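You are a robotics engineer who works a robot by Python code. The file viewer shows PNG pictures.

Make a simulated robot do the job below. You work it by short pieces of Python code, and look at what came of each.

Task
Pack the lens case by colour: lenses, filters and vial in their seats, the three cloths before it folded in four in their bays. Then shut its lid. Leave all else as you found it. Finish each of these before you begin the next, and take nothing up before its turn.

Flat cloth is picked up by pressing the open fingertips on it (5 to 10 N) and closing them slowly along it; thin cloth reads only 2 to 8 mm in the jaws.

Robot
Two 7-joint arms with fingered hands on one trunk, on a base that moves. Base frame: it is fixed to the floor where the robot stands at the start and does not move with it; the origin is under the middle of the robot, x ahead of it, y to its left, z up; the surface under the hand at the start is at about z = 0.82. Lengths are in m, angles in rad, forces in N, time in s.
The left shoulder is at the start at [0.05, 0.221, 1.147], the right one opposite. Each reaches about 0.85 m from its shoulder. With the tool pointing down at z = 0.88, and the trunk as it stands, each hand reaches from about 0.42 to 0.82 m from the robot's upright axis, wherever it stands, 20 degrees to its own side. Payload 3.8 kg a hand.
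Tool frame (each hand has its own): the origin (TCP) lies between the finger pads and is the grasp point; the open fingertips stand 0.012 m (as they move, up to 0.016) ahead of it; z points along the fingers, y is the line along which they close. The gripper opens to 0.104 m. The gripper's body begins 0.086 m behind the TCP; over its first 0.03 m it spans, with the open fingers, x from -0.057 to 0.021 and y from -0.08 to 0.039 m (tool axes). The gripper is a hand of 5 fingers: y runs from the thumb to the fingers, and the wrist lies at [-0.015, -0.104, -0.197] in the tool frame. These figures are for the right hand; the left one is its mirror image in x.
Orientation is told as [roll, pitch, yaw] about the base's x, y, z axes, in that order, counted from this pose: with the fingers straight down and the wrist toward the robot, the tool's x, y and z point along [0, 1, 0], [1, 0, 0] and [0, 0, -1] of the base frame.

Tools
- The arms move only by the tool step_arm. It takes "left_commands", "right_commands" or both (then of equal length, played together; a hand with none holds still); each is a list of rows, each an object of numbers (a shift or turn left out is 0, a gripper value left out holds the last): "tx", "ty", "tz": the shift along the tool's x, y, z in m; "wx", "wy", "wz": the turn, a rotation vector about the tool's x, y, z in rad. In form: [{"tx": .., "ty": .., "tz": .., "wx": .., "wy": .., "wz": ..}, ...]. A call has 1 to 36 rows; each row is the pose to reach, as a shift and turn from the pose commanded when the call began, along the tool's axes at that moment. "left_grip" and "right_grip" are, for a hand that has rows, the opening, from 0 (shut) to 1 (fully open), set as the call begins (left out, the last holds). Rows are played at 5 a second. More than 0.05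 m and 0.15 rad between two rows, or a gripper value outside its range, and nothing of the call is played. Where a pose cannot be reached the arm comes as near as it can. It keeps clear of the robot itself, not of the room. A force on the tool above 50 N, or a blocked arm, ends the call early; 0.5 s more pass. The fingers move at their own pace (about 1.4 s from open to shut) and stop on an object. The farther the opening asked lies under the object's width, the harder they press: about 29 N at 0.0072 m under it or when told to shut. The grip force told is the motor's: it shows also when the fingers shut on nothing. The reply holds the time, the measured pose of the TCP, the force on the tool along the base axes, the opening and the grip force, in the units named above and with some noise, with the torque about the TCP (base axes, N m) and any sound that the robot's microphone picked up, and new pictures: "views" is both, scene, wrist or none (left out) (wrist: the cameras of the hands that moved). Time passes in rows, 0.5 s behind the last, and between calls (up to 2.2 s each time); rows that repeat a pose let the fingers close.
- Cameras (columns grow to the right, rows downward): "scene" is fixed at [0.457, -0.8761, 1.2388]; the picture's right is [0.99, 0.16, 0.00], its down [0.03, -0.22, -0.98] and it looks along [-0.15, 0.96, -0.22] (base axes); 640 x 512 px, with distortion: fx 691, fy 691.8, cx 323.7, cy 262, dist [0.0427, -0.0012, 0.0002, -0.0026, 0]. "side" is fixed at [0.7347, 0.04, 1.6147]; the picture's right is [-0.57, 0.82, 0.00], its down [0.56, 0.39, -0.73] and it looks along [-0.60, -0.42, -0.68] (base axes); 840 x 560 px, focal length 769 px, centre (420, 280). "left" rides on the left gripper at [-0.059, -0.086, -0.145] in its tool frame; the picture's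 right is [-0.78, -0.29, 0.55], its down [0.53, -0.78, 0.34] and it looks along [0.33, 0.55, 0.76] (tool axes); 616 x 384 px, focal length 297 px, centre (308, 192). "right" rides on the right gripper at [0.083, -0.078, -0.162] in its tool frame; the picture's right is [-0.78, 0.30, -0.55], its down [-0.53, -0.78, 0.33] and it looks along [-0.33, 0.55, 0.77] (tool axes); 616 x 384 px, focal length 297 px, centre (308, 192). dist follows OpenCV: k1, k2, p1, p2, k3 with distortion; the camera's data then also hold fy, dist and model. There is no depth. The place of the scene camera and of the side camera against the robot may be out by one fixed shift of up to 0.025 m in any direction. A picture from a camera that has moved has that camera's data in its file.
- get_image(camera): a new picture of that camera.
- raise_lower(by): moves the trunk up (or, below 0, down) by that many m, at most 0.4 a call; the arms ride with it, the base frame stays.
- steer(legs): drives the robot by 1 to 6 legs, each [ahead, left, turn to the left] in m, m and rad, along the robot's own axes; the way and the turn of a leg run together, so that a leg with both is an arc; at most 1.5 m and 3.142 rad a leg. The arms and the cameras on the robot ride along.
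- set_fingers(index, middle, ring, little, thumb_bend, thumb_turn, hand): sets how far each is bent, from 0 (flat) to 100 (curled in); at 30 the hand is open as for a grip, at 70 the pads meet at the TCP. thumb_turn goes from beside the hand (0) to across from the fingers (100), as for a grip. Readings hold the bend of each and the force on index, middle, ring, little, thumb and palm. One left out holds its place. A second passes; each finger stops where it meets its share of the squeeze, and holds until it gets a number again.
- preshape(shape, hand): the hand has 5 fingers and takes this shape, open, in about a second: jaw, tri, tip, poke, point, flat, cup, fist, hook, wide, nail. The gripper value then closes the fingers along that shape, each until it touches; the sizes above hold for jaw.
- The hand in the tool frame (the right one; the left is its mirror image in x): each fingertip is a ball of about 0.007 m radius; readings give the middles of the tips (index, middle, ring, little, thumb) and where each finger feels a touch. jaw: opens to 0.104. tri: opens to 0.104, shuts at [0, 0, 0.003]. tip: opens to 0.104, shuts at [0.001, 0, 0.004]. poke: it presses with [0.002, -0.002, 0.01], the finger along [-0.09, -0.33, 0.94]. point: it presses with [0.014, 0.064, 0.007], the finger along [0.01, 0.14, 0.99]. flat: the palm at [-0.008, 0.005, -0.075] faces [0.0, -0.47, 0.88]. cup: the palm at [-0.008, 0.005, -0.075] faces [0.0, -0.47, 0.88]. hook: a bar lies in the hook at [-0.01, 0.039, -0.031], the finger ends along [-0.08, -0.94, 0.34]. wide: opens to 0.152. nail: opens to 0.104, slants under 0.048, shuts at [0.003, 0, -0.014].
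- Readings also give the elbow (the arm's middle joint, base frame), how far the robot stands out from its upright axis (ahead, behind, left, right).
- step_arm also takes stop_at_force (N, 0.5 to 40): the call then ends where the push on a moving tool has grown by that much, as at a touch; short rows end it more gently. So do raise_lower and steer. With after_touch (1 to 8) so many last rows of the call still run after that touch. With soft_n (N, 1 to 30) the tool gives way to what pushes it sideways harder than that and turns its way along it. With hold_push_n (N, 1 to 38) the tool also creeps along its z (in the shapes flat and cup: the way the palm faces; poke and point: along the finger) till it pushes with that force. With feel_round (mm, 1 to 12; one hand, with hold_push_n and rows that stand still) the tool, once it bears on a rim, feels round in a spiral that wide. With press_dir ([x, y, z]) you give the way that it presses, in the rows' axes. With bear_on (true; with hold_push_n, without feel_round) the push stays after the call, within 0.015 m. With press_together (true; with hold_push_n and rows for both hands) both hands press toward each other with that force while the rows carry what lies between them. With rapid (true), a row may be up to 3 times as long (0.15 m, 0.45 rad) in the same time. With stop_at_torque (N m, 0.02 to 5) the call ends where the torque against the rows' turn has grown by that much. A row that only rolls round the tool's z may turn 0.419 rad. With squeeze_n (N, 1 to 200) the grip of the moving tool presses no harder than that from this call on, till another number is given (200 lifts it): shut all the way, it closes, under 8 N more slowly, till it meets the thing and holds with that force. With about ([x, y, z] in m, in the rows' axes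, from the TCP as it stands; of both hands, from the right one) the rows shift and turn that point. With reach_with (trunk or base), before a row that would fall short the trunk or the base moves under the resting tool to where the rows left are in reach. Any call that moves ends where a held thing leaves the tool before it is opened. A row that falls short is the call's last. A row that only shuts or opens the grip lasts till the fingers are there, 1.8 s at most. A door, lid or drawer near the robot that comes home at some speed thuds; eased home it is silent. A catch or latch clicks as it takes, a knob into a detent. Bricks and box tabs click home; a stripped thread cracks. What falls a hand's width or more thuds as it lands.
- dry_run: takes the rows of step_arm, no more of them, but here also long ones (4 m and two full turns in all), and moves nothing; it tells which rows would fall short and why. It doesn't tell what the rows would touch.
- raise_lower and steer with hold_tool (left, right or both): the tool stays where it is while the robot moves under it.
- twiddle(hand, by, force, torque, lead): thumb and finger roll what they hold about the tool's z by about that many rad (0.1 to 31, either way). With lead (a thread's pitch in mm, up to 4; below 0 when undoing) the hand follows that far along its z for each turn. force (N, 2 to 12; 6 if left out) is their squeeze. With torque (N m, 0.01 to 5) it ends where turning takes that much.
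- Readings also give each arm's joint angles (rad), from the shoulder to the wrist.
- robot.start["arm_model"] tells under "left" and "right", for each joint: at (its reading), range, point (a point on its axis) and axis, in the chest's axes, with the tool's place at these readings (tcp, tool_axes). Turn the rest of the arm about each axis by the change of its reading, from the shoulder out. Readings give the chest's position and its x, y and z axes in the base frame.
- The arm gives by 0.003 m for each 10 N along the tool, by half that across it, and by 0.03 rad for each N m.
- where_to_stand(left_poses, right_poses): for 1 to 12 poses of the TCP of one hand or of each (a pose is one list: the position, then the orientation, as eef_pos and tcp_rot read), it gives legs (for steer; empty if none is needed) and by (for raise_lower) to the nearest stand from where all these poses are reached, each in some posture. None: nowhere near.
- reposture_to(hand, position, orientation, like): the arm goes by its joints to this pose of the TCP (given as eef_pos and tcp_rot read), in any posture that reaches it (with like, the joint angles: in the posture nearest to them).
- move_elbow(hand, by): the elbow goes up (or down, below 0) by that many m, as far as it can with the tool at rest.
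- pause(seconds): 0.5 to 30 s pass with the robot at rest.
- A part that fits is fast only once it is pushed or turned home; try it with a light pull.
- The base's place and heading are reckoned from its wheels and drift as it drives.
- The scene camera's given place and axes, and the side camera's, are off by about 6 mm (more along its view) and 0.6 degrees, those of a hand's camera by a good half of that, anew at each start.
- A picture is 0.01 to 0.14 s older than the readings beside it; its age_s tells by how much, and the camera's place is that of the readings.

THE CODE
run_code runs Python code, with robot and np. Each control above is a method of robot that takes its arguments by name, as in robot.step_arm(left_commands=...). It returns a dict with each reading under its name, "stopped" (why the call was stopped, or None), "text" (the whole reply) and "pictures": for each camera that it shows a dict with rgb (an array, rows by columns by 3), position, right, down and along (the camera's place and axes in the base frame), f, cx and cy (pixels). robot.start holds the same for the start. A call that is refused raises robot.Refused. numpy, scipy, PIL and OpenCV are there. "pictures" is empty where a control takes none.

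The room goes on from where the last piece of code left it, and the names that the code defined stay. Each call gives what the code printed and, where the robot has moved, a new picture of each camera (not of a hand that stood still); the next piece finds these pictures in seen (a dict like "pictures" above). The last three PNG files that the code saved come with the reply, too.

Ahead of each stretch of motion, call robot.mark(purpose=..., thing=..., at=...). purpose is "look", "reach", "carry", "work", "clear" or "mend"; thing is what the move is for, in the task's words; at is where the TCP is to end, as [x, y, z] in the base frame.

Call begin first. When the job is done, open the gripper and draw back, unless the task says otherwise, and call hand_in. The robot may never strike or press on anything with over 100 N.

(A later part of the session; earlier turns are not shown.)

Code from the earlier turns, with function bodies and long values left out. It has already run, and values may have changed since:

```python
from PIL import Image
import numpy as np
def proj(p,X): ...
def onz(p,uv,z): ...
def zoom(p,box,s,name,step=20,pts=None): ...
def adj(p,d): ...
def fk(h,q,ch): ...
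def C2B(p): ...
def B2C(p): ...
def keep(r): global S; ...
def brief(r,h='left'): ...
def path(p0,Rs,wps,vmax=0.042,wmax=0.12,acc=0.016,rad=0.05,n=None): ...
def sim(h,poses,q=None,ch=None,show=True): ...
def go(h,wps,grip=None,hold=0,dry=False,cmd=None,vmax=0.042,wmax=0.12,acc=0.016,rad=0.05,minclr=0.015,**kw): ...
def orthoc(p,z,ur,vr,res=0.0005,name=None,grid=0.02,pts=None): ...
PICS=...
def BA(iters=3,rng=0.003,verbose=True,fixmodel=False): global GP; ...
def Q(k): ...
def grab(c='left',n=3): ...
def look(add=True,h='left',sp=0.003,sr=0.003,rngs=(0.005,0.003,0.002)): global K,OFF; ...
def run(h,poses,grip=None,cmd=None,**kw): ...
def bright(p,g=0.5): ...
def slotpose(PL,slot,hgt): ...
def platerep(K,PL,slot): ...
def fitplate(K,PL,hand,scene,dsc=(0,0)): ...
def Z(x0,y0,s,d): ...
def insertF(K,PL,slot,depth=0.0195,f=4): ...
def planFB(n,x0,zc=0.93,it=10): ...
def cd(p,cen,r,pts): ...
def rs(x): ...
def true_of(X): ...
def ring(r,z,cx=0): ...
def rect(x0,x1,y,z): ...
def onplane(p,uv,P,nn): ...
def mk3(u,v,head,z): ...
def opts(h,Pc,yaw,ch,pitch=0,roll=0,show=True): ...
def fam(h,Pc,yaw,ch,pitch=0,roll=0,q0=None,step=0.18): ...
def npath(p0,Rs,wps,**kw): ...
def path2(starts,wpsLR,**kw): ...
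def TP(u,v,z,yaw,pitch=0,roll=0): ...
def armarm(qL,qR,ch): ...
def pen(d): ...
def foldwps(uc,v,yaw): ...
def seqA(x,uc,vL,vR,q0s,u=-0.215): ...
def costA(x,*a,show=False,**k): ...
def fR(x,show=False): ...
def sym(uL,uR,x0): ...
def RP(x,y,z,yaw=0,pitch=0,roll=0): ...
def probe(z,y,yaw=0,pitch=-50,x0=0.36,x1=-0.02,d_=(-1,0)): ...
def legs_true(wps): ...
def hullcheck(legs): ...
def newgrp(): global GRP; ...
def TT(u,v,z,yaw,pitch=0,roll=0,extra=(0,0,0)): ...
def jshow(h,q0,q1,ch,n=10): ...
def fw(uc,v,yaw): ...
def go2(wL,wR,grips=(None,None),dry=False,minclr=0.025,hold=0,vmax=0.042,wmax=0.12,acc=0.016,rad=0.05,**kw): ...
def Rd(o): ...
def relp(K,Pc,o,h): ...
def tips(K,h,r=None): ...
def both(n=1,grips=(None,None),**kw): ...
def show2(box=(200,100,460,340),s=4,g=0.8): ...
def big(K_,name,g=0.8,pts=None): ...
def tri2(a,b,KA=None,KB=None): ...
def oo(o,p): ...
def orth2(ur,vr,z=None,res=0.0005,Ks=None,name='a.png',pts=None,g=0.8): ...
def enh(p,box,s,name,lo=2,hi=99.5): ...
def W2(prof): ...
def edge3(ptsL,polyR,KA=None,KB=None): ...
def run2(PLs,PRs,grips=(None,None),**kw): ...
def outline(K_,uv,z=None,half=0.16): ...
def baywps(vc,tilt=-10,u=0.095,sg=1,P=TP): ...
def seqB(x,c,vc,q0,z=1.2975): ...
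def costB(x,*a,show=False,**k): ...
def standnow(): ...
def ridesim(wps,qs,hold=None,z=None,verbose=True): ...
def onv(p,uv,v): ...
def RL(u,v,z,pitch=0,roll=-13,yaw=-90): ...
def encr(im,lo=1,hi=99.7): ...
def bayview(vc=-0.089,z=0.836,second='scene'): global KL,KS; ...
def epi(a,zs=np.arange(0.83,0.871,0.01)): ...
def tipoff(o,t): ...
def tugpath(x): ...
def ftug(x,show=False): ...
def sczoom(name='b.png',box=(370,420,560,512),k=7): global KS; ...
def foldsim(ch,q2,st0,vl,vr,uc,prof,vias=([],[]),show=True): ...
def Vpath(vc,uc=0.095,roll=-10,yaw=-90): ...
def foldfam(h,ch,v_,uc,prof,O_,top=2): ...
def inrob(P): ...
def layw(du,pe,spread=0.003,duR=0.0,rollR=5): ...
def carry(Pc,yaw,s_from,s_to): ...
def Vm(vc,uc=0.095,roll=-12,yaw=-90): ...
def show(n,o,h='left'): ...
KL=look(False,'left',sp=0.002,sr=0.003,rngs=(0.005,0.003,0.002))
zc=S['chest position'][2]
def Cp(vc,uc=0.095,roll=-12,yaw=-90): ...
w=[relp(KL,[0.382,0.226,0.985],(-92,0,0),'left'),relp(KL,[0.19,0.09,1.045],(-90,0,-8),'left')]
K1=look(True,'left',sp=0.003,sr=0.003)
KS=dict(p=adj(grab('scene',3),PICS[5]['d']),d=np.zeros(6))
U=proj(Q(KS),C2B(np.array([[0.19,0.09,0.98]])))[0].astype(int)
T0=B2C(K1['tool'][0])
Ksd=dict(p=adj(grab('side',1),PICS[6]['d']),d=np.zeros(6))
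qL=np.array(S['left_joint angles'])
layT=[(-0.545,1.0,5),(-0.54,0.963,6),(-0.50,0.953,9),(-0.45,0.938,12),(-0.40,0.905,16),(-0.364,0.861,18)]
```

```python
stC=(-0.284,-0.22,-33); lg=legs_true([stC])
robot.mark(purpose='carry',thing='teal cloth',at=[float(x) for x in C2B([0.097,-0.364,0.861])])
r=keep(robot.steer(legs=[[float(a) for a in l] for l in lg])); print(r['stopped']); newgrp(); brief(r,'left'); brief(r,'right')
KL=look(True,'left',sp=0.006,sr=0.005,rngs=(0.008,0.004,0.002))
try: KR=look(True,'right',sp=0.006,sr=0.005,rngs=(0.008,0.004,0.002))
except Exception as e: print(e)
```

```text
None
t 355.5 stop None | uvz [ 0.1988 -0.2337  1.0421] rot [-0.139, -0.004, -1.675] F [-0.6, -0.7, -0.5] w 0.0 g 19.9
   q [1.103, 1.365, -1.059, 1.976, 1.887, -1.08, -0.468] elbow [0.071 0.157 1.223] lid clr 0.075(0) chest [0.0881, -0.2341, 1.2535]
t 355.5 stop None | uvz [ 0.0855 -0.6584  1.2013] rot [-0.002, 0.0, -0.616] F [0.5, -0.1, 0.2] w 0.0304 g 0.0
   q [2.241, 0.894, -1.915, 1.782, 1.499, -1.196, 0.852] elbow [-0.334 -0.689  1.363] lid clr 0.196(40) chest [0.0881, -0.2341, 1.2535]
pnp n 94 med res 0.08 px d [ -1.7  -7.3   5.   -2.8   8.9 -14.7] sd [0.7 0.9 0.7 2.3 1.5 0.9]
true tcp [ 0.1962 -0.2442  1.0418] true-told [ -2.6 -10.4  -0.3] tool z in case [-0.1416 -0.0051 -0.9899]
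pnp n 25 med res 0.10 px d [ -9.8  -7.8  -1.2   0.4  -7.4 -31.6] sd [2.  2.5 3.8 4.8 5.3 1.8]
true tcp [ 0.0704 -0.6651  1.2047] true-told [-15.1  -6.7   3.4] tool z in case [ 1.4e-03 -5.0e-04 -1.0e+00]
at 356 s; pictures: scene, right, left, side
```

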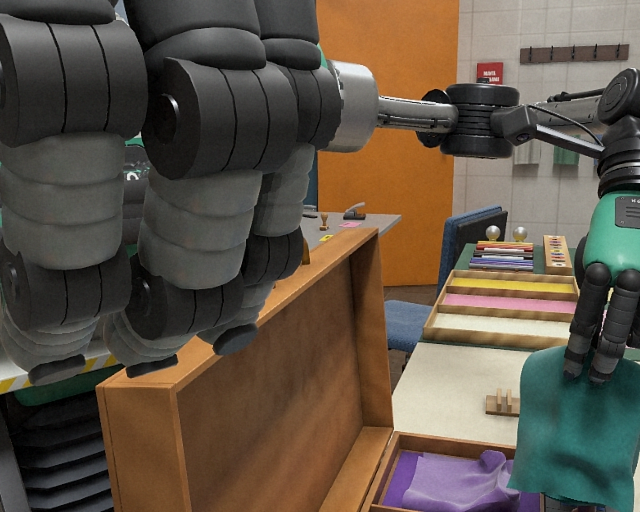

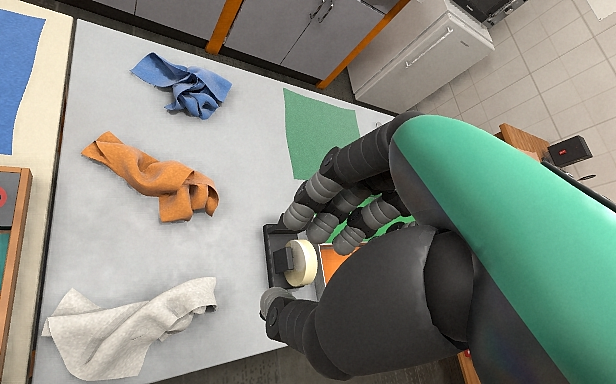

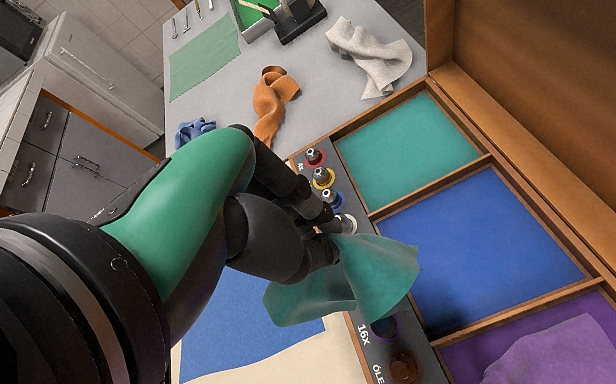

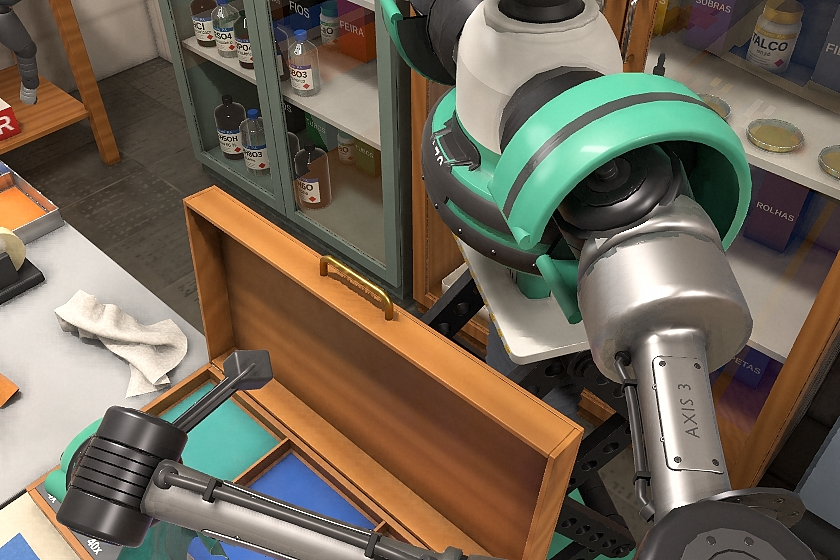

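```python
BA(1,0.002,False); print(standnow(), B2C(np.array(KS['p']['position'])).round(3))
w=[relp(KL,[0.105,-0.36,1.035],(-89,2,-7),'left'),relp(KL,[0.098,-0.50,1.02],(-88,4,-7),'left'),relp(KL,[0.098,-0.54,0.985],(-88,5,-7),'left')]
o=go('left',w,dry=True,vmax=0.036,acc=0.009,rad=0.05)
r=go('left',w,vmax=0.036,acc=0.009,rad=0.05)
KL=look(True,'left'); big(KL,'a.png')
Ksd=dict(p=adj(grab('side',3),PICS[6]['d']),d=np.zeros(6)); zoom(bright(Q(Ksd),0.7),(0,240,300,540),3,'b.png',20)
```

```text
[ -0.28045781  -0.21462033 -32.85788315] [ 0.148 -0.788  1.236]
sim: n 13 min clr 0.052 (sph 47) row 12 max err 0.0000 q end [ 1.2   0.47 -1.28  1.62  1.23 -0.93  0.14] elbow end [ 0.128 -0.081  1.148]
every row is in reach
t 359.7 stop None | uvz [ 0.1098 -0.5323  0.9846] rot [-0.119, -0.085, -1.637] F [-0.4, -0.7, -0.4] w 0.0 g 20.2
   q [1.197, 0.466, -1.281, 1.614, 1.223, -0.93, 0.138] elbow [ 0.127 -0.081  1.147] lid clr 0.052(47) chest [0.0884, -0.2326, 1.253]
   sim q [ 1.197  0.472 -1.284  1.618  1.227 -0.928  0.138] rows 13
pnp n 12 med res 0.13 px d [ -8.7  -2.9   6.8  -1.9   6.1 -15.2] sd [1.8 1.2 3.4 2.9 3.1 1.8]
true tcp [ 0.1005 -0.5394  0.9861] true-told [-9.4 -7.   1.5] tool z in case [-0.1151 -0.0879 -0.9895]
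at 360 s; pictures: scene, left, side, a.png, b.png
```

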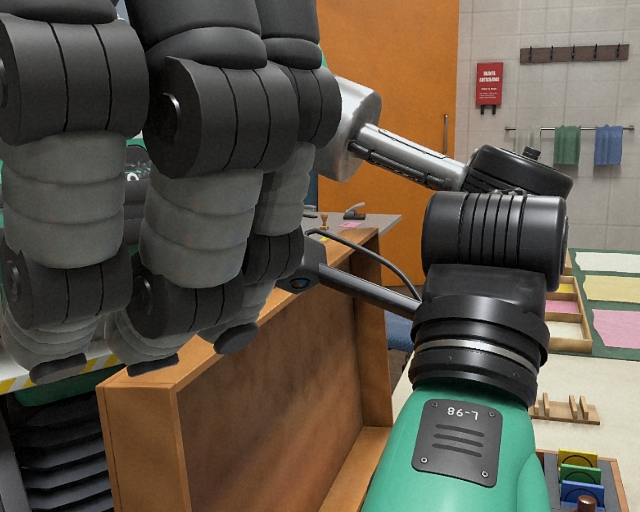

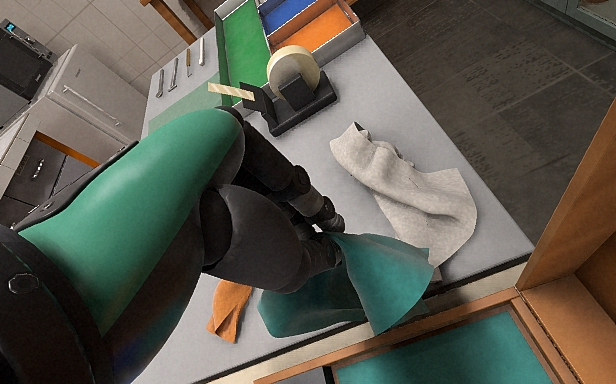

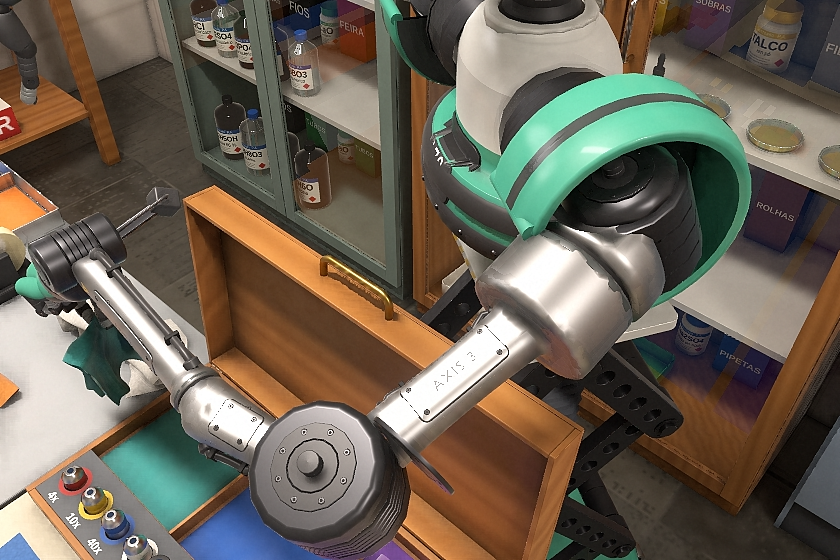

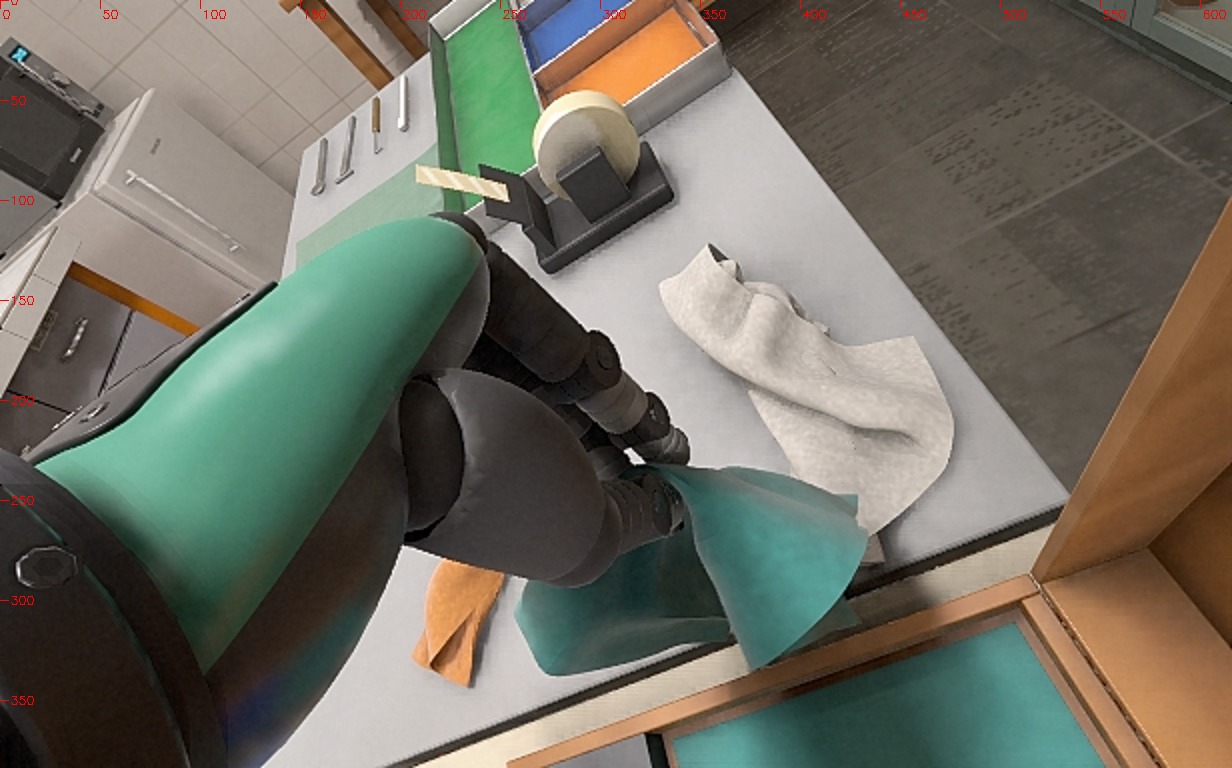

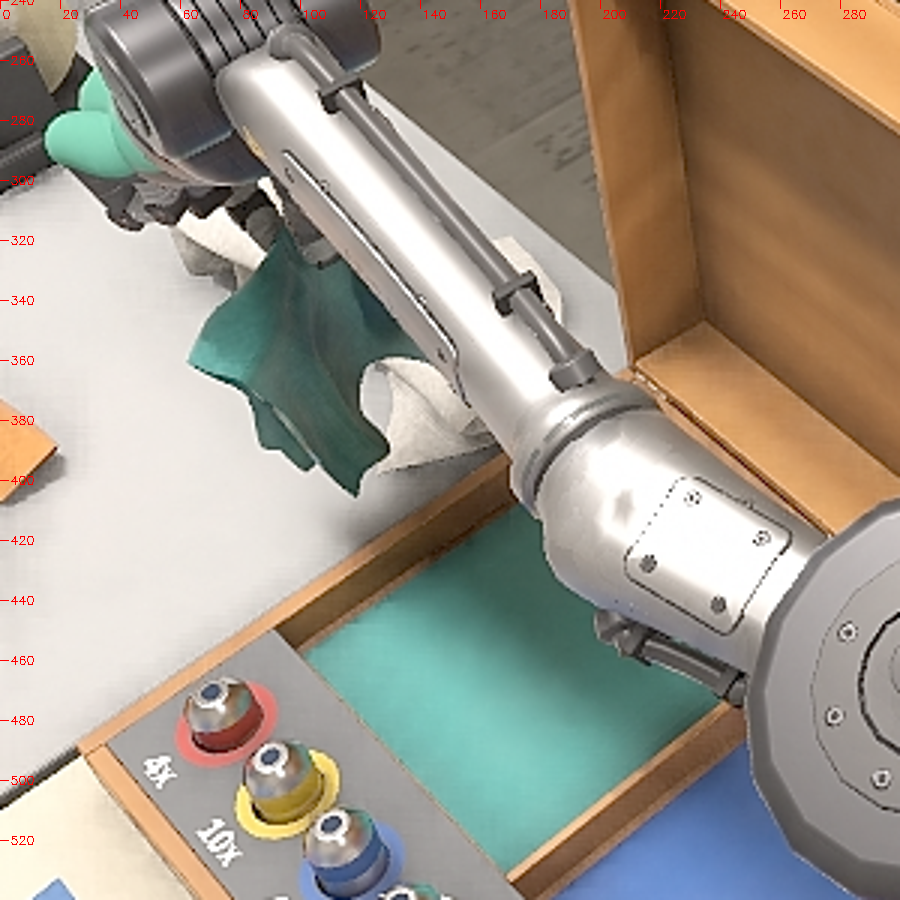

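```python
layT=[(-0.546,0.964,7),(-0.505,0.953,9),(-0.45,0.938,10),(-0.40,0.905,12),(-0.366,0.862,13)]
w=[relp(KL,[0.097,v,z],(-88,p,-7),'left') for v,z,p in layT]
o=go('left',w,dry=True,vmax=0.018,acc=0.008,rad=0.02); print([ (round(k[0],3),k[1]) for k in o[::2]],[round(k[3][5],2) for k in o[::2]])
robot.mark(purpose='carry',thing='teal cloth',at=[float(x) for x in w[-1][0]])
r=go('left',w,vmax=0.018,acc=0.008,rad=0.02,minclr=0.012)
KL=look(True,'left'); big(KL,'a.png')
def sdzoom(name='b.png',box=(60,340,360,560),k=4):
    global Ksd
    Ksd=dict(p=adj(grab('side',3),PICS[6]['d']),d=np.zeros(6)); zoom(bright(Q(Ksd),0.7),box,k,name,20)
sdzoom()
```

```text
sim: n 15 min clr 0.015 (sph 47) row 14 max err 0.0000 q end [ 0.82  1.04 -1.35  1.97  1.25 -0.42 -0.15] elbow end [0.086 0.097 1.132]
every row is in reach
[(np.float64(0.048), 47), (np.float64(0.032), 47), (np.float64(0.028), 47), (np.float64(0.026), 47), (np.float64(0.023), 47), (np.float64(0.02), 47), (np.float64(0.017), 47), (np.float64(0.015), 47)] [np.float64(-0.91), np.float64(-0.83), np.float64(-0.78), np.float64(-0.73), np.float64(-0.66), np.float64(-0.57), np.float64(-0.47), np.float64(-0.42)]
t 363.8 stop None | uvz [ 0.1017 -0.3589  0.8603] rot [-0.124, -0.227, -1.636] F [-0.5, -0.9, 0.1] w 0.0 g 20.0
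   q [0.812, 1.037, -1.346, 1.962, 1.255, -0.426, -0.152] elbow [0.084 0.097 1.132] lid clr 0.015(47) chest [0.0882, -0.2323, 1.2544]
   sim q [ 0.819  1.038 -1.352  1.966  1.252 -0.424 -0.145] rows 15
pnp n 16 med res 0.14 px d [ -3.9  -4.    4.5  -0.2   6.8 -17.4] sd [1.5 1.2 1.5 4.2 3.9 4.3]
true tcp [ 0.0964 -0.3672  0.8597] true-told [-5.3 -8.3 -0.6] tool z in case [-0.1142 -0.2255 -0.9675]
at 364 s; pictures: scene, left, side, a.png, b.png
```

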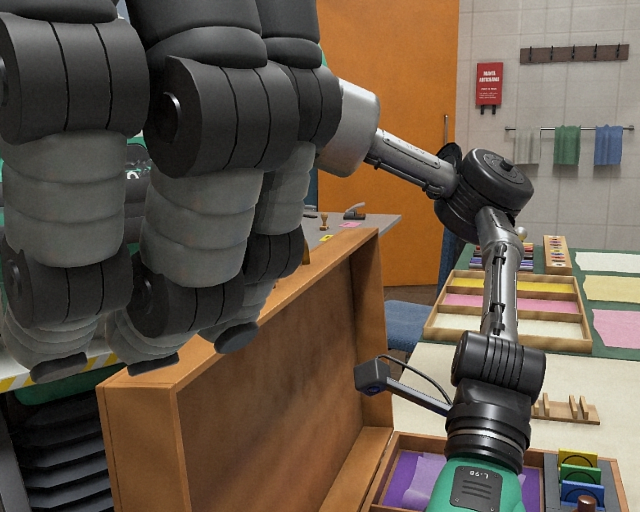

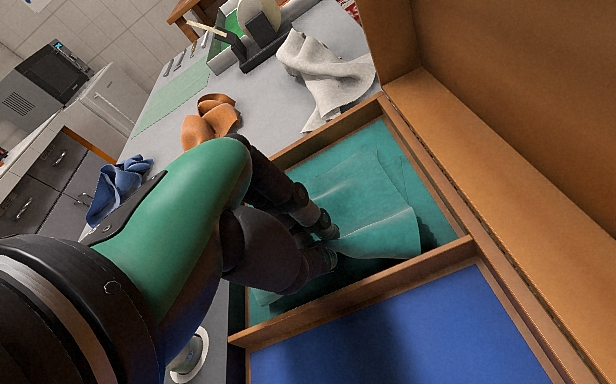

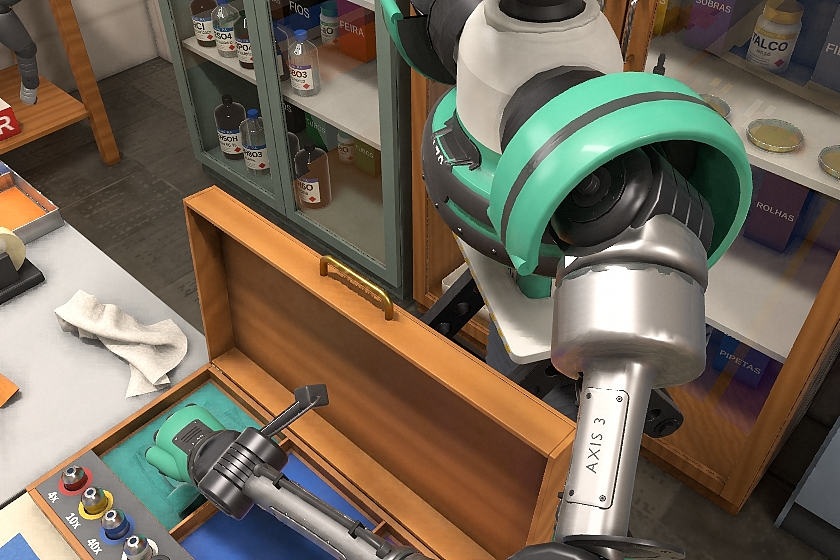

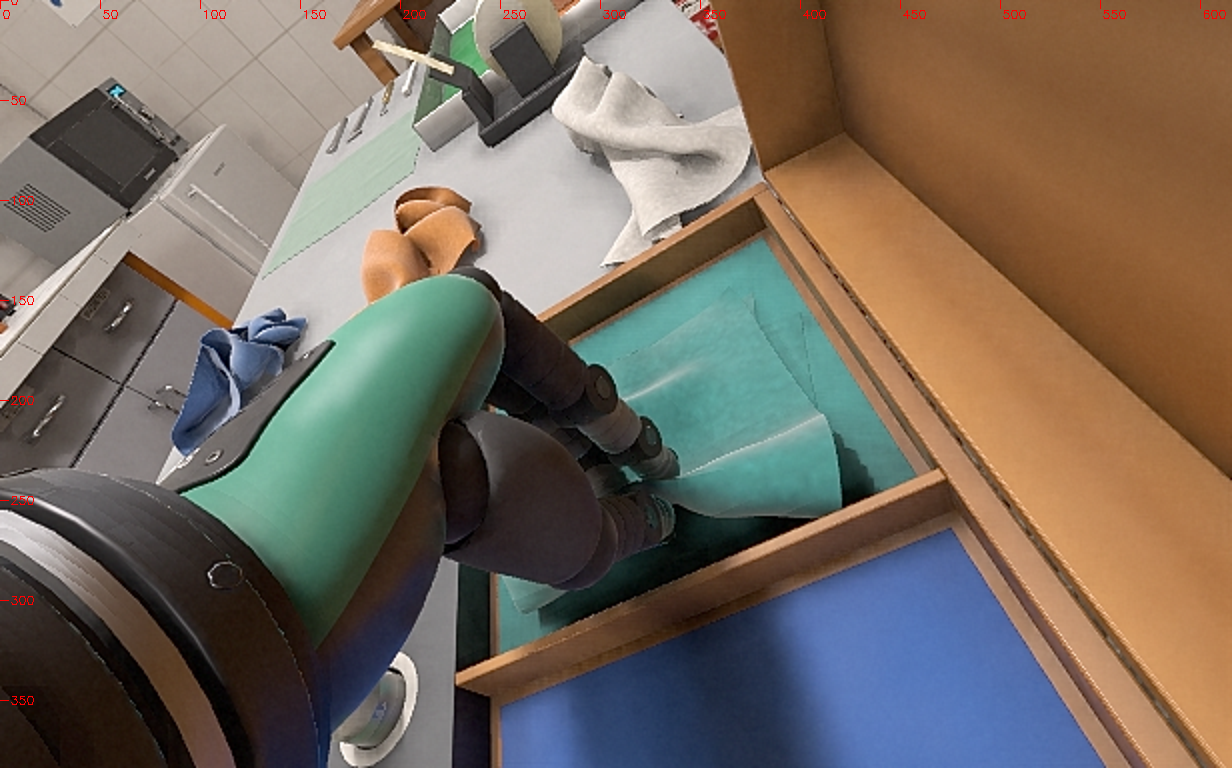

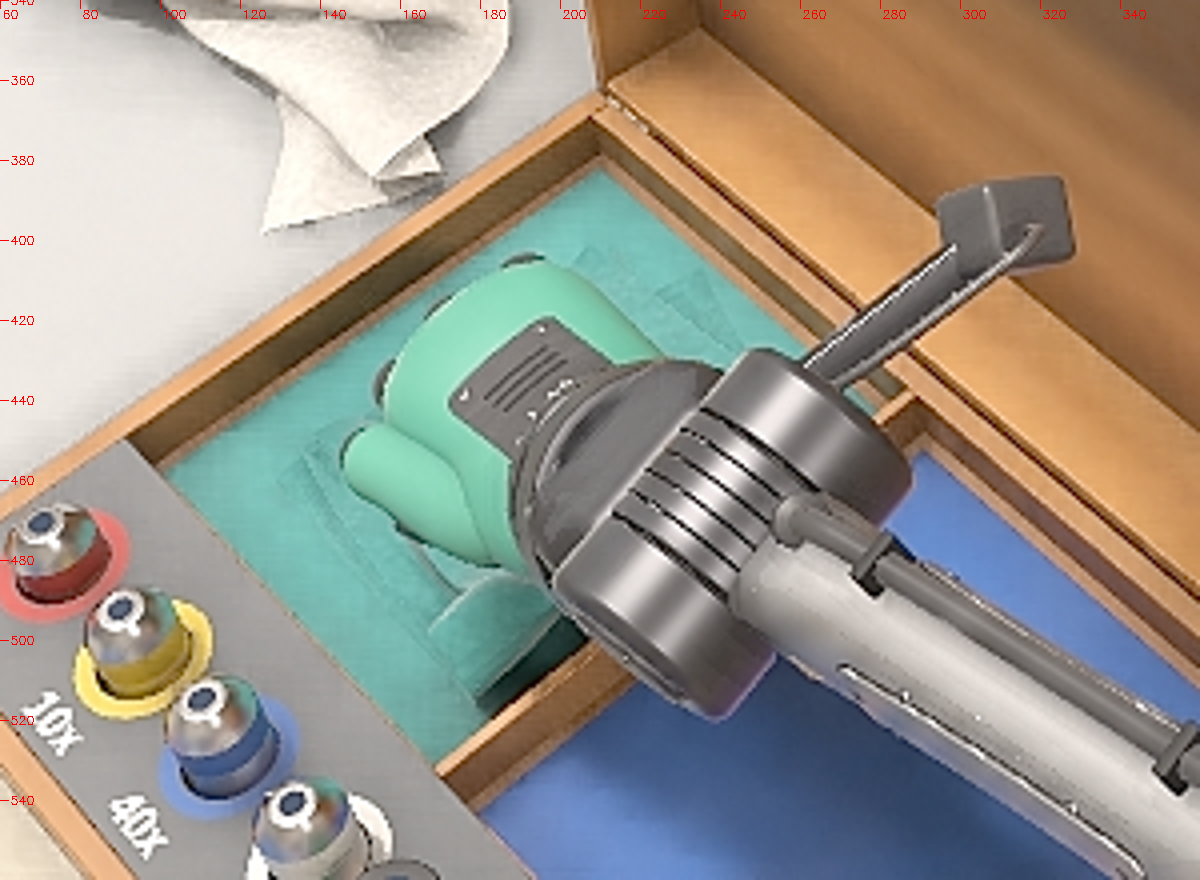

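```python
def stretch(K_,z,ur,vr,res=0.0002):
    im=orthoc(bright(Q(K_),0.8),z,ur,vr,res,None,0.02); return im
im=stretch(KL,0.833,(0.0,0.19),(-0.51,-0.32)); Image.fromarray(im).save('a.png')
a=np.asarray(grab('left',4)['rgb']).astype(float)[100:330,230:490]; g=a[...,1]-0.5*a[...,0]; 
import cv2
g2=g-cv2.GaussianBlur(g,(0,0),6); Image.fromarray(np.clip(128+g2*14,0,255).astype(np.uint8)).resize((1040,920),Image.BICUBIC).save('b.png')
```

```text
at 364 s; pictures: a.png, b.png
```

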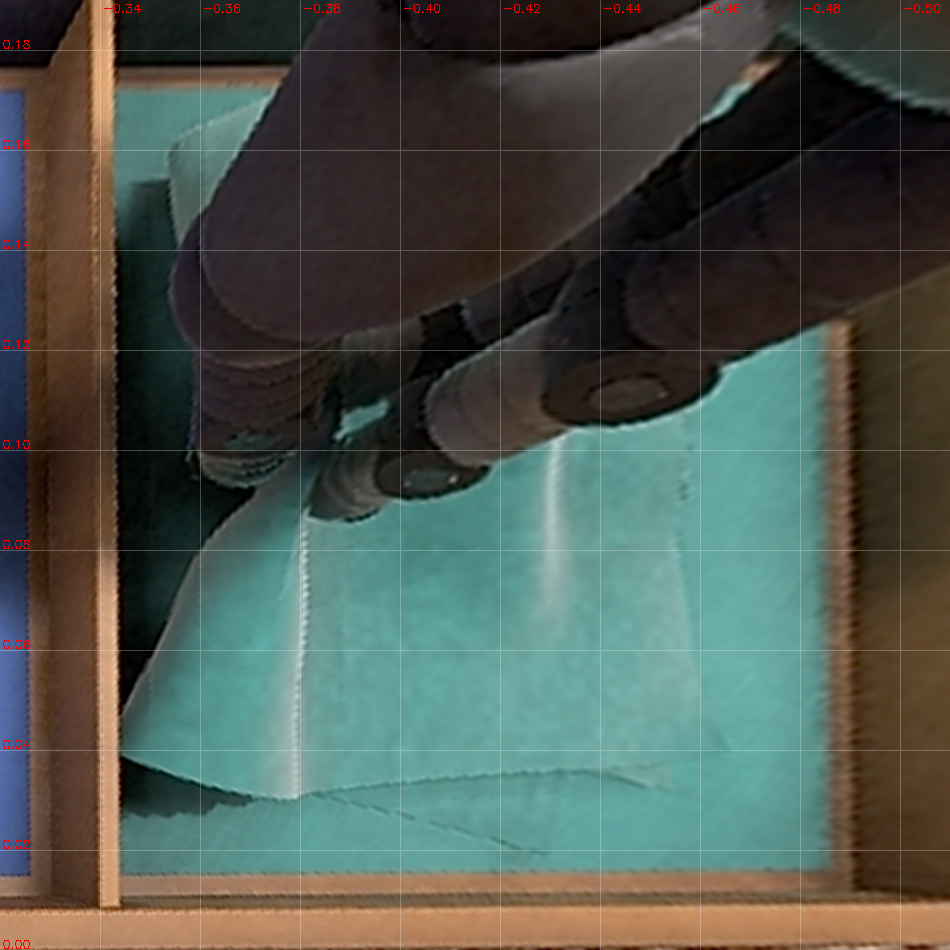

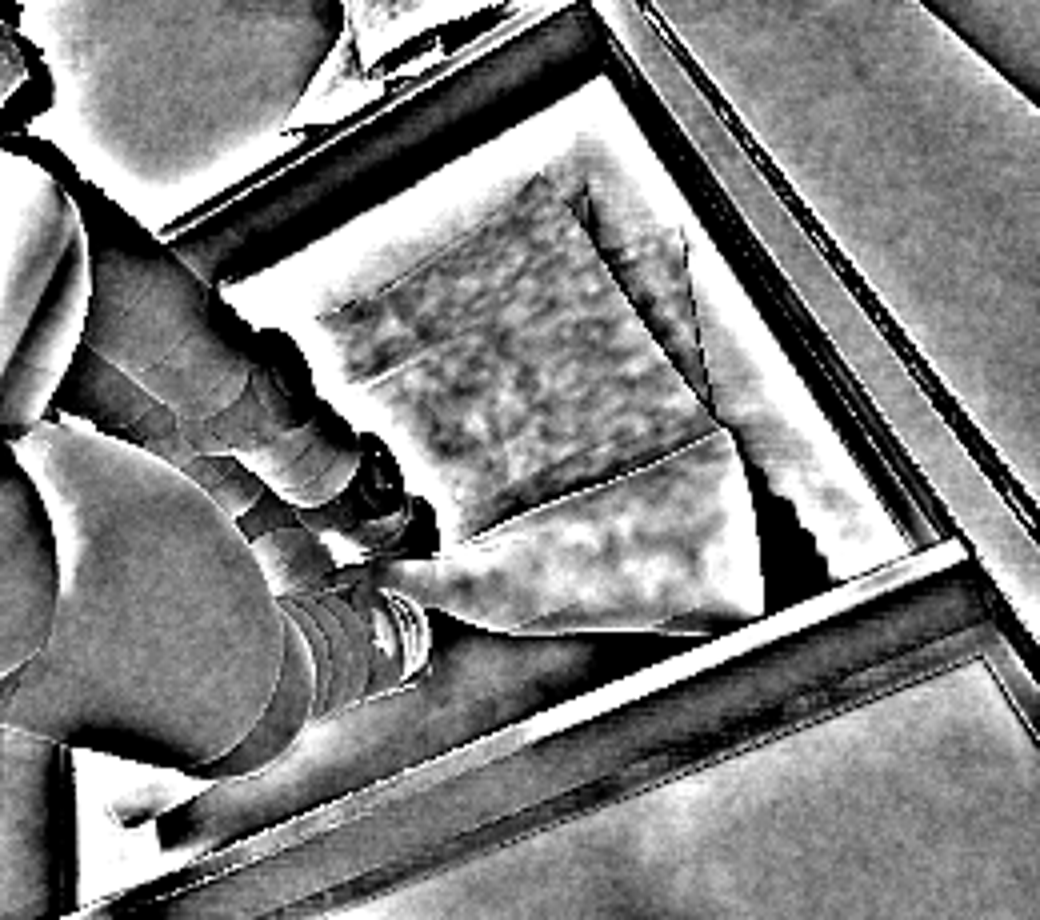

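```python
PL=[relp(KL,[0.0965,v,z],(-88,p,-7),'left') for v,z,p in [(-0.369,0.856,12),(-0.371,0.853,11)]]
r=run('left',PL)
PL=[relp(KL,[0.0965,v,z],(-88,p,-7),'left') for v,z,p in [(-0.372,0.853,11),(-0.374,0.856,11),(-0.374,0.866,10)]]
PL+=path(*PL[-1],[relp(KL,[0.10,-0.368,0.90],(-88,8,-7),'left'),relp(KL,[0.135,-0.36,0.965],(-88,0,-8),'left')],vmax=0.03,acc=0.016,rad=0.03)
o=sim('left',PL); print([round(k[0],3) for k in o])
robot.mark(purpose='clear',thing='teal cloth',at=[float(x) for x in PL[-1][0]])
r=run('left',PL,grip=0.25)
bayview(-0.414,0.834,'side')
```

```text
t 364.7 stop None | uvz [ 0.102  -0.3619  0.8539] rot [-0.122, -0.197, -1.637] F [-0.5, -0.3, 0.1] w 0.0 g 20.3
   q [0.817, 1.007, -1.349, 1.939, 1.225, -0.459, -0.124] elbow [0.086 0.09  1.128] lid clr 0.015(47) chest [0.0881, -0.2323, 1.2544]
sim: n 9 min clr 0.016 (sph 47) row 0 max err 0.0000 q end [ 1.08  1.02 -1.24  1.98  1.45 -0.92 -0.06] elbow end [0.111 0.08  1.172]
[np.float64(0.016), np.float64(0.016), np.float64(0.017), np.float64(0.019), np.float64(0.025), np.float64(0.037), np.float64(0.052), np.float64(0.069), np.float64(0.07)]
t 367.7 stop None | uvz [ 0.1406 -0.3494  0.9659] rot [-0.145, -0.002, -1.634] F [-0.6, -0.9, -0.3] w 0.028 g 0.1
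   q [1.065, 1.025, -1.215, 1.984, 1.45, -0.927, -0.065] elbow [0.11  0.08  1.169] lid clr 0.069(2) chest [0.0882, -0.2322, 1.2544]
pnp n 44 med res 0.07 px d [ -4.5  -5.    5.5  -2.1   5.6 -15.7] sd [0.7 0.9 0.8 2.7 2.  2.5]
true tcp [ 0.1353 -0.3577  0.966 ] true-told [-5.2 -8.3  0.1] tool z in case [-0.1443 -0.0074 -0.9895]
at 368 s; pictures: scene, left, side, a.png, b.png, c.png
```

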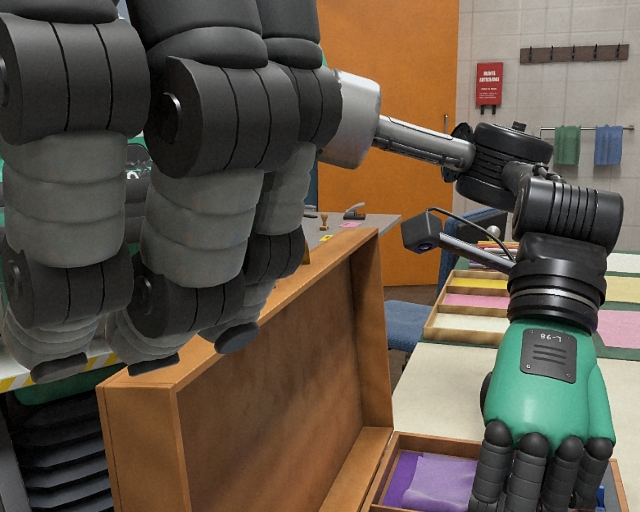

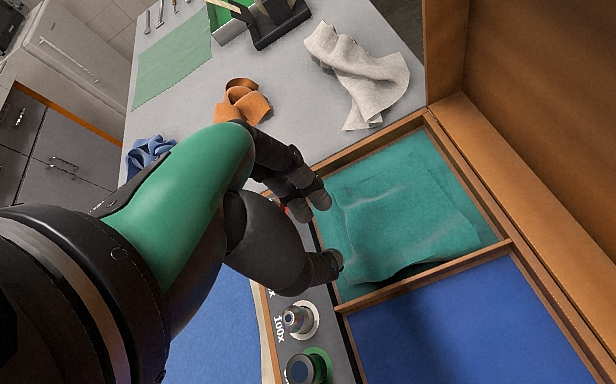

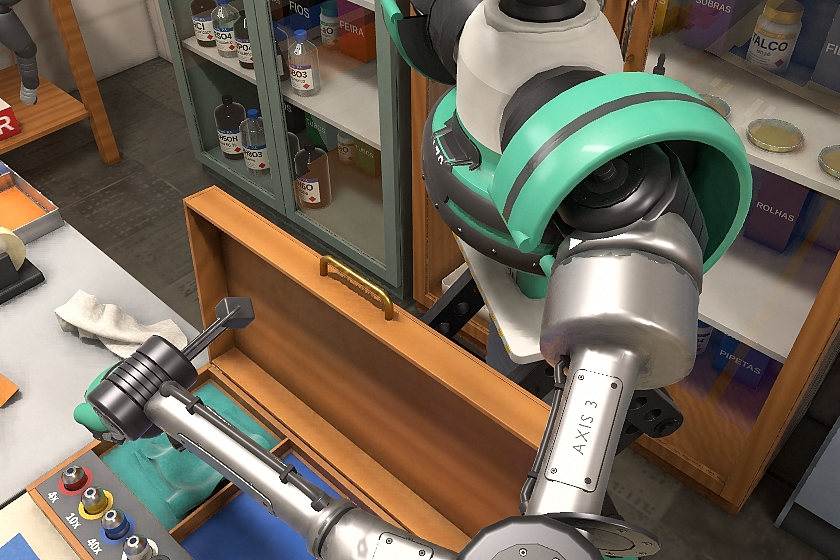

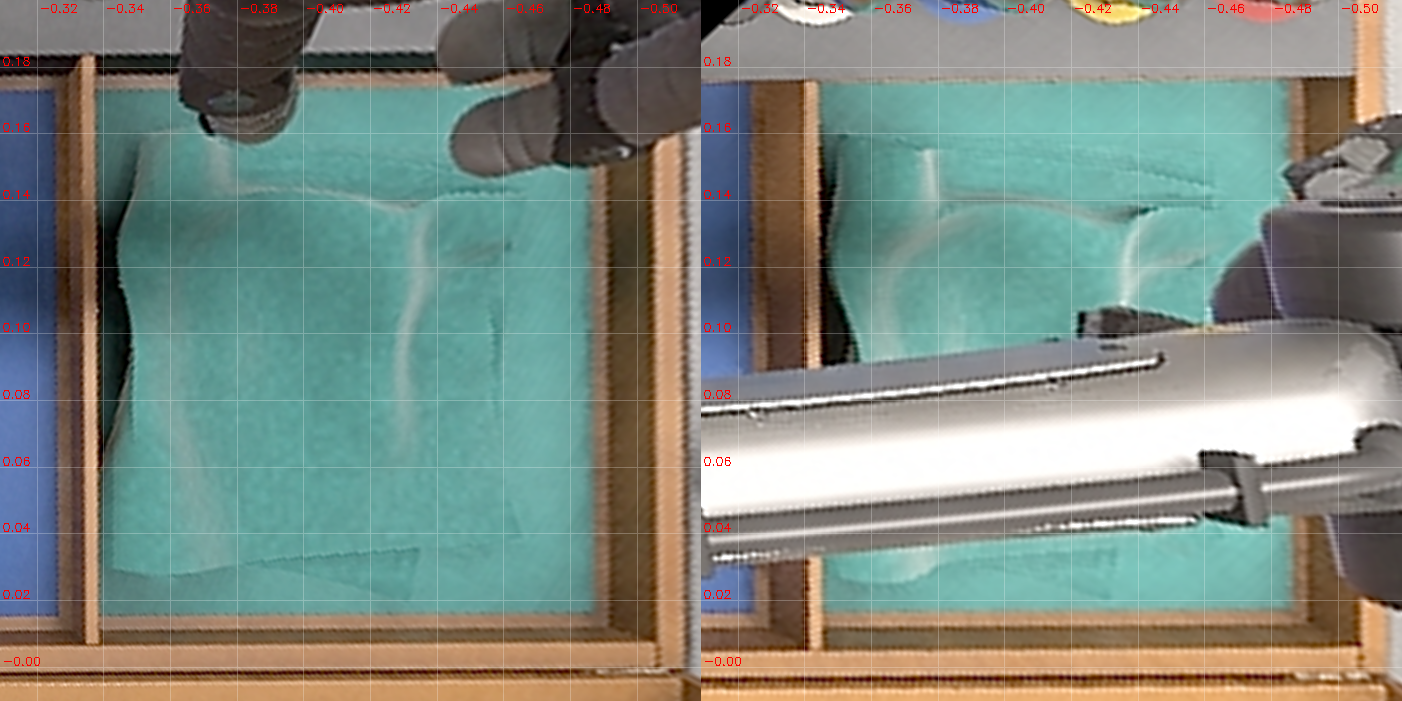

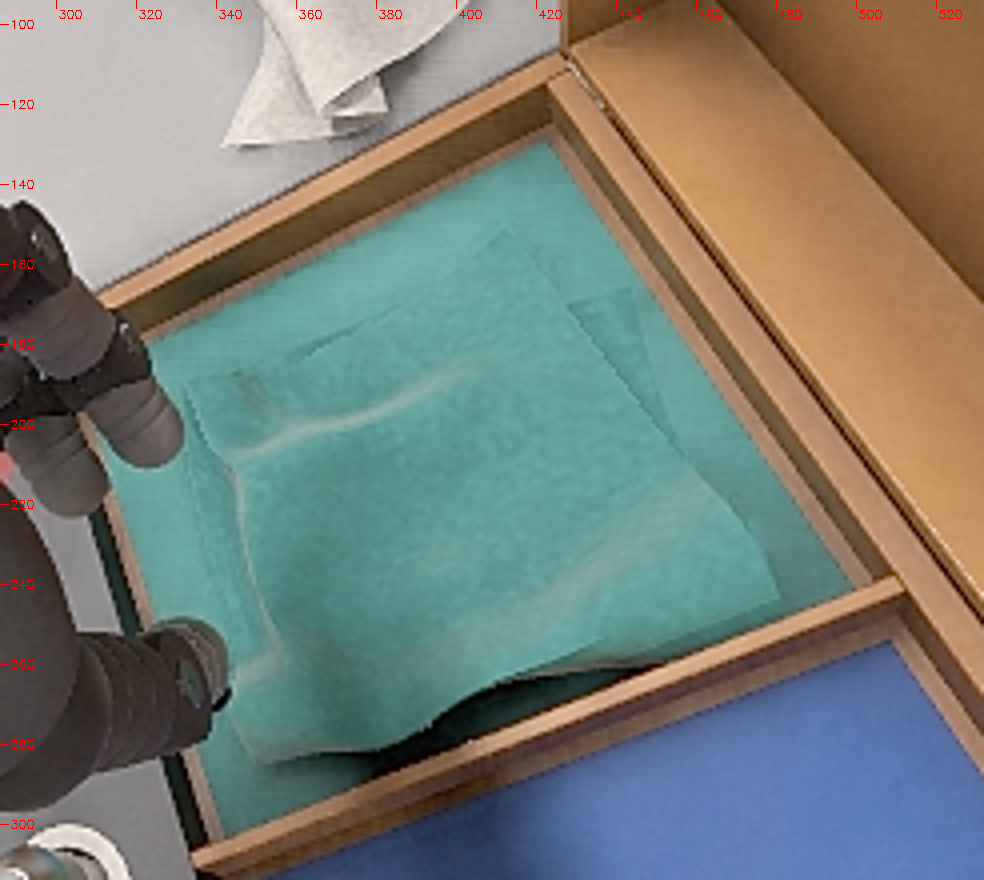

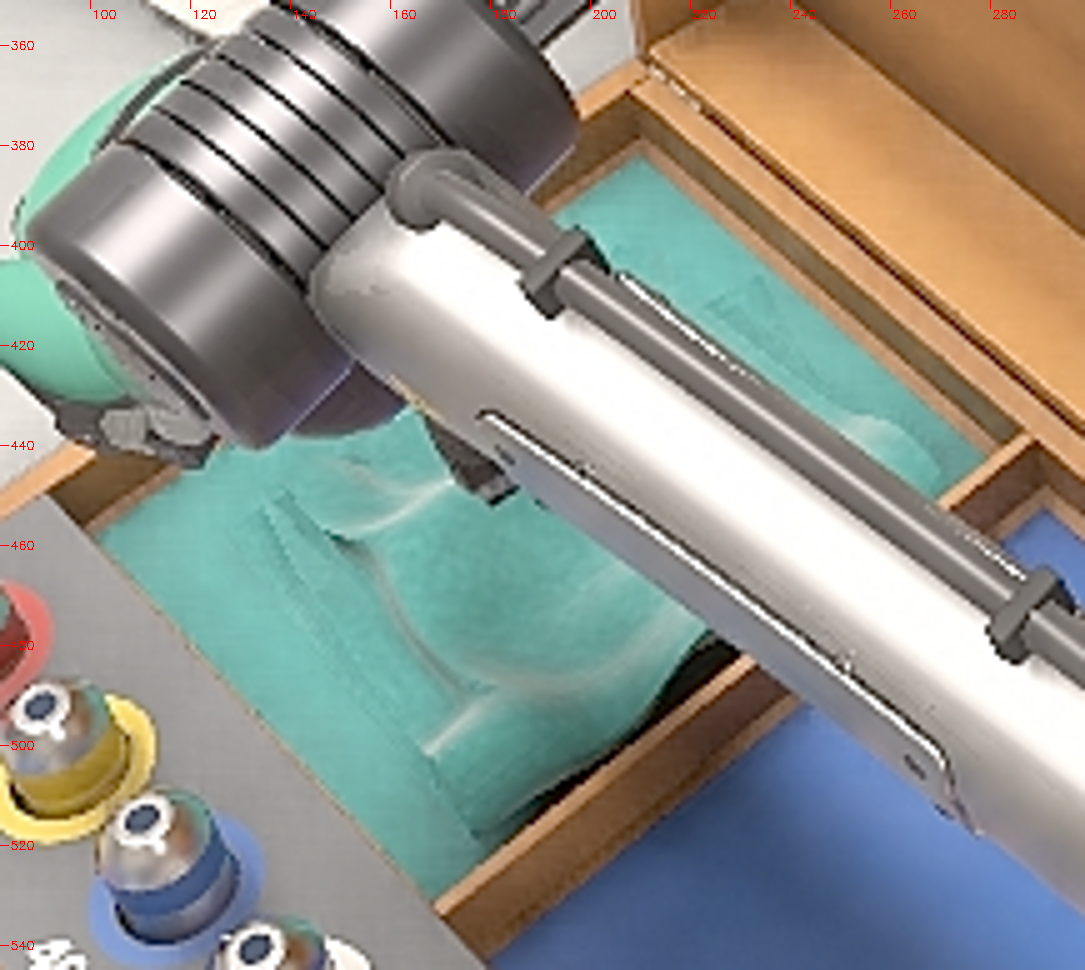

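```python
Kb=[k for k in PICS if k['cam']=='right' and k['g']==7][0]
orth2((0.24,0.58),(-0.52,-0.18),res=0.0004,Ks=(Kb,))
OL=(-12,1,-5); OR=(12,1,5); zc=S['chest position'][2]
pb=[(0.29,0.955,0),(0.299,0.938,0),(0.326,0.925,2),(0.363,0.907,5),(0.40,0.873,8),(0.426,0.840,9)]
for st_ in ((-0.264,-0.30,0),(-0.262,-0.33,-3),(-0.262,-0.29,-3),(-0.258,-0.29,-6),(-0.258,-0.25,-6)):
    print(st_); ch=mk3(*st_,zc); foldfam('left',ch,-0.25,0.411,pb,OL,2); foldfam('right',ch,-0.452,0.411,pb,OR,2); hullcheck(legs_true([st_]))
```

```text
(-0.264, -0.3, 0)
   left 0.94 q6 clr 0.030 [ 1.75  0.39 -2.02  1.26  1.32 -0.67  0.92] [ 1.45  0.16 -2.13  0.78  1.15 -0.31  1.02]
   left 0.77 q6 clr 0.038 [ 1.82  0.35 -2.15  1.26  1.41 -0.6   0.95] [ 1.5   0.12 -2.29  0.78  1.23 -0.25  1.1 ]
   right 1.48 clr clr 0.044 [ 1.19  0.63 -1.14  1.34  0.97 -1.    0.49] [ 1.06  0.43 -1.2   0.89  0.93 -0.53  0.35]
   right 1.47 q6 clr 0.052 [ 1.28  0.66 -1.28  1.34  1.04 -0.94  0.53] [ 1.13  0.44 -1.35  0.89  0.99 -0.48  0.41]
table clr [0.02  0.028 0.037 0.047 0.058] min 0.020 legs 0.016 end [-0.264 -0.3  ] -0.0
(-0.262, -0.33, -3)
   left 1.07 clr clr 0.032 [ 1.65  0.6  -1.84  1.37  1.18 -0.76  0.88] [ 1.39  0.39 -1.92  0.95  0.93 -0.38  1.03]
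   left 1.01 q6 clr 0.045 [ 1.74  0.57 -1.98  1.37  1.25 -0.69  0.92] [ 1.45  0.36 -2.06  0.95  0.96 -0.33  1.12]
   right 1.49 clr clr 0.045 [ 1.23  0.49 -1.18  1.27  0.94 -1.    0.52] [ 1.1   0.28 -1.25  0.79  0.91 -0.52  0.37]
   right 1.46 q6 clr 0.052 [ 1.32  0.52 -1.32  1.27  1.02 -0.94  0.57] [ 1.16  0.29 -1.39  0.79  0.99 -0.48  0.43]
table clr [0.02  0.028 0.036 0.043 0.051] min 0.020 legs 0.021 end [-0.262 -0.33 ] -3.0
(-0.262, -0.29, -3)
   left 1.12 q6 clr 0.044 [ 1.72  0.47 -1.96  1.33  1.23 -0.72  0.98] [ 1.43  0.26 -2.05  0.89  0.95 -0.37  1.16]
   left 1.10 clr clr 0.033 [ 1.63  0.5  -1.82  1.33  1.15 -0.79  0.94] [ 1.37  0.29 -1.91  0.89  0.9  -0.42  1.07]
   right 1.23 q6 clr 0.041 [ 1.42  0.61 -1.49  1.28  1.17 -0.84  0.53] [ 1.23  0.37 -1.56  0.8   1.2  -0.41  0.36]
   right 1.14 clr clr 0.034 [ 1.33  0.6  -1.35  1.28  1.1  -0.9   0.5 ] [ 1.17  0.37 -1.41  0.8   1.11 -0.45  0.31]
table clr [0.019 0.026 0.033 0.041 0.049] min 0.019 legs 0.023 end [-0.262 -0.29 ] -3.0
(-0.258, -0.29, -6)
   left 1.34 q6 clr 0.050 [ 1.67  0.59 -1.87  1.41  1.13 -0.78  1.01] [ 1.4   0.39 -1.94  1.01  0.79 -0.44  1.22]
   left 1.24 clr clr 0.037 [ 1.58  0.61 -1.73  1.41  1.07 -0.85  0.97] [ 1.33  0.41 -1.8   1.01  0.76 -0.48  1.12]
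   right 1.03 q6 clr 0.035 [ 1.57  0.53 -1.73  1.23  1.32 -0.74  0.55] [ 1.31  0.28 -1.77  0.72  1.43 -0.34  0.3 ]
   right 0.99 clr clr 0.030 [ 1.48  0.54 -1.58  1.23  1.24 -0.8   0.52] [ 1.26  0.28 -1.64  0.72  1.32 -0.38  0.28]
table clr [0.019 0.024 0.029 0.034 0.04 ] min 0.019 legs 0.027 end [-0.258 -0.29 ] -6.0
(-0.258, -0.25, -6)
   left 1.42 q6 clr 0.051 [ 1.66  0.48 -1.85  1.35  1.11 -0.82  1.06] [ 1.39  0.28 -1.93  0.93  0.8  -0.47  1.23]
   left 1.31 clr clr 0.039 [ 1.56  0.5  -1.72  1.35  1.04 -0.88  1.01] [ 1.32  0.3  -1.79  0.93  0.76 -0.51  1.14]
   right 0.74 q6 clr 0.025 [ 1.75  0.55 -2.04  1.22  1.61 -0.57  0.46] [ 1.37  0.32 -1.93  0.71  1.8  -0.28  0.06]
   right 0.67 clr clr 0.020 [ 1.68  0.58 -1.9   1.23  1.51 -0.64  0.46] [ 1.34  0.33 -1.85  0.71  1.7  -0.3   0.08]
table clr [0.019 0.022 0.026 0.032 0.038] min 0.019 legs 0.032 end [-0.258 -0.25 ] -6.0
at 368 s; pictures: a.png
```

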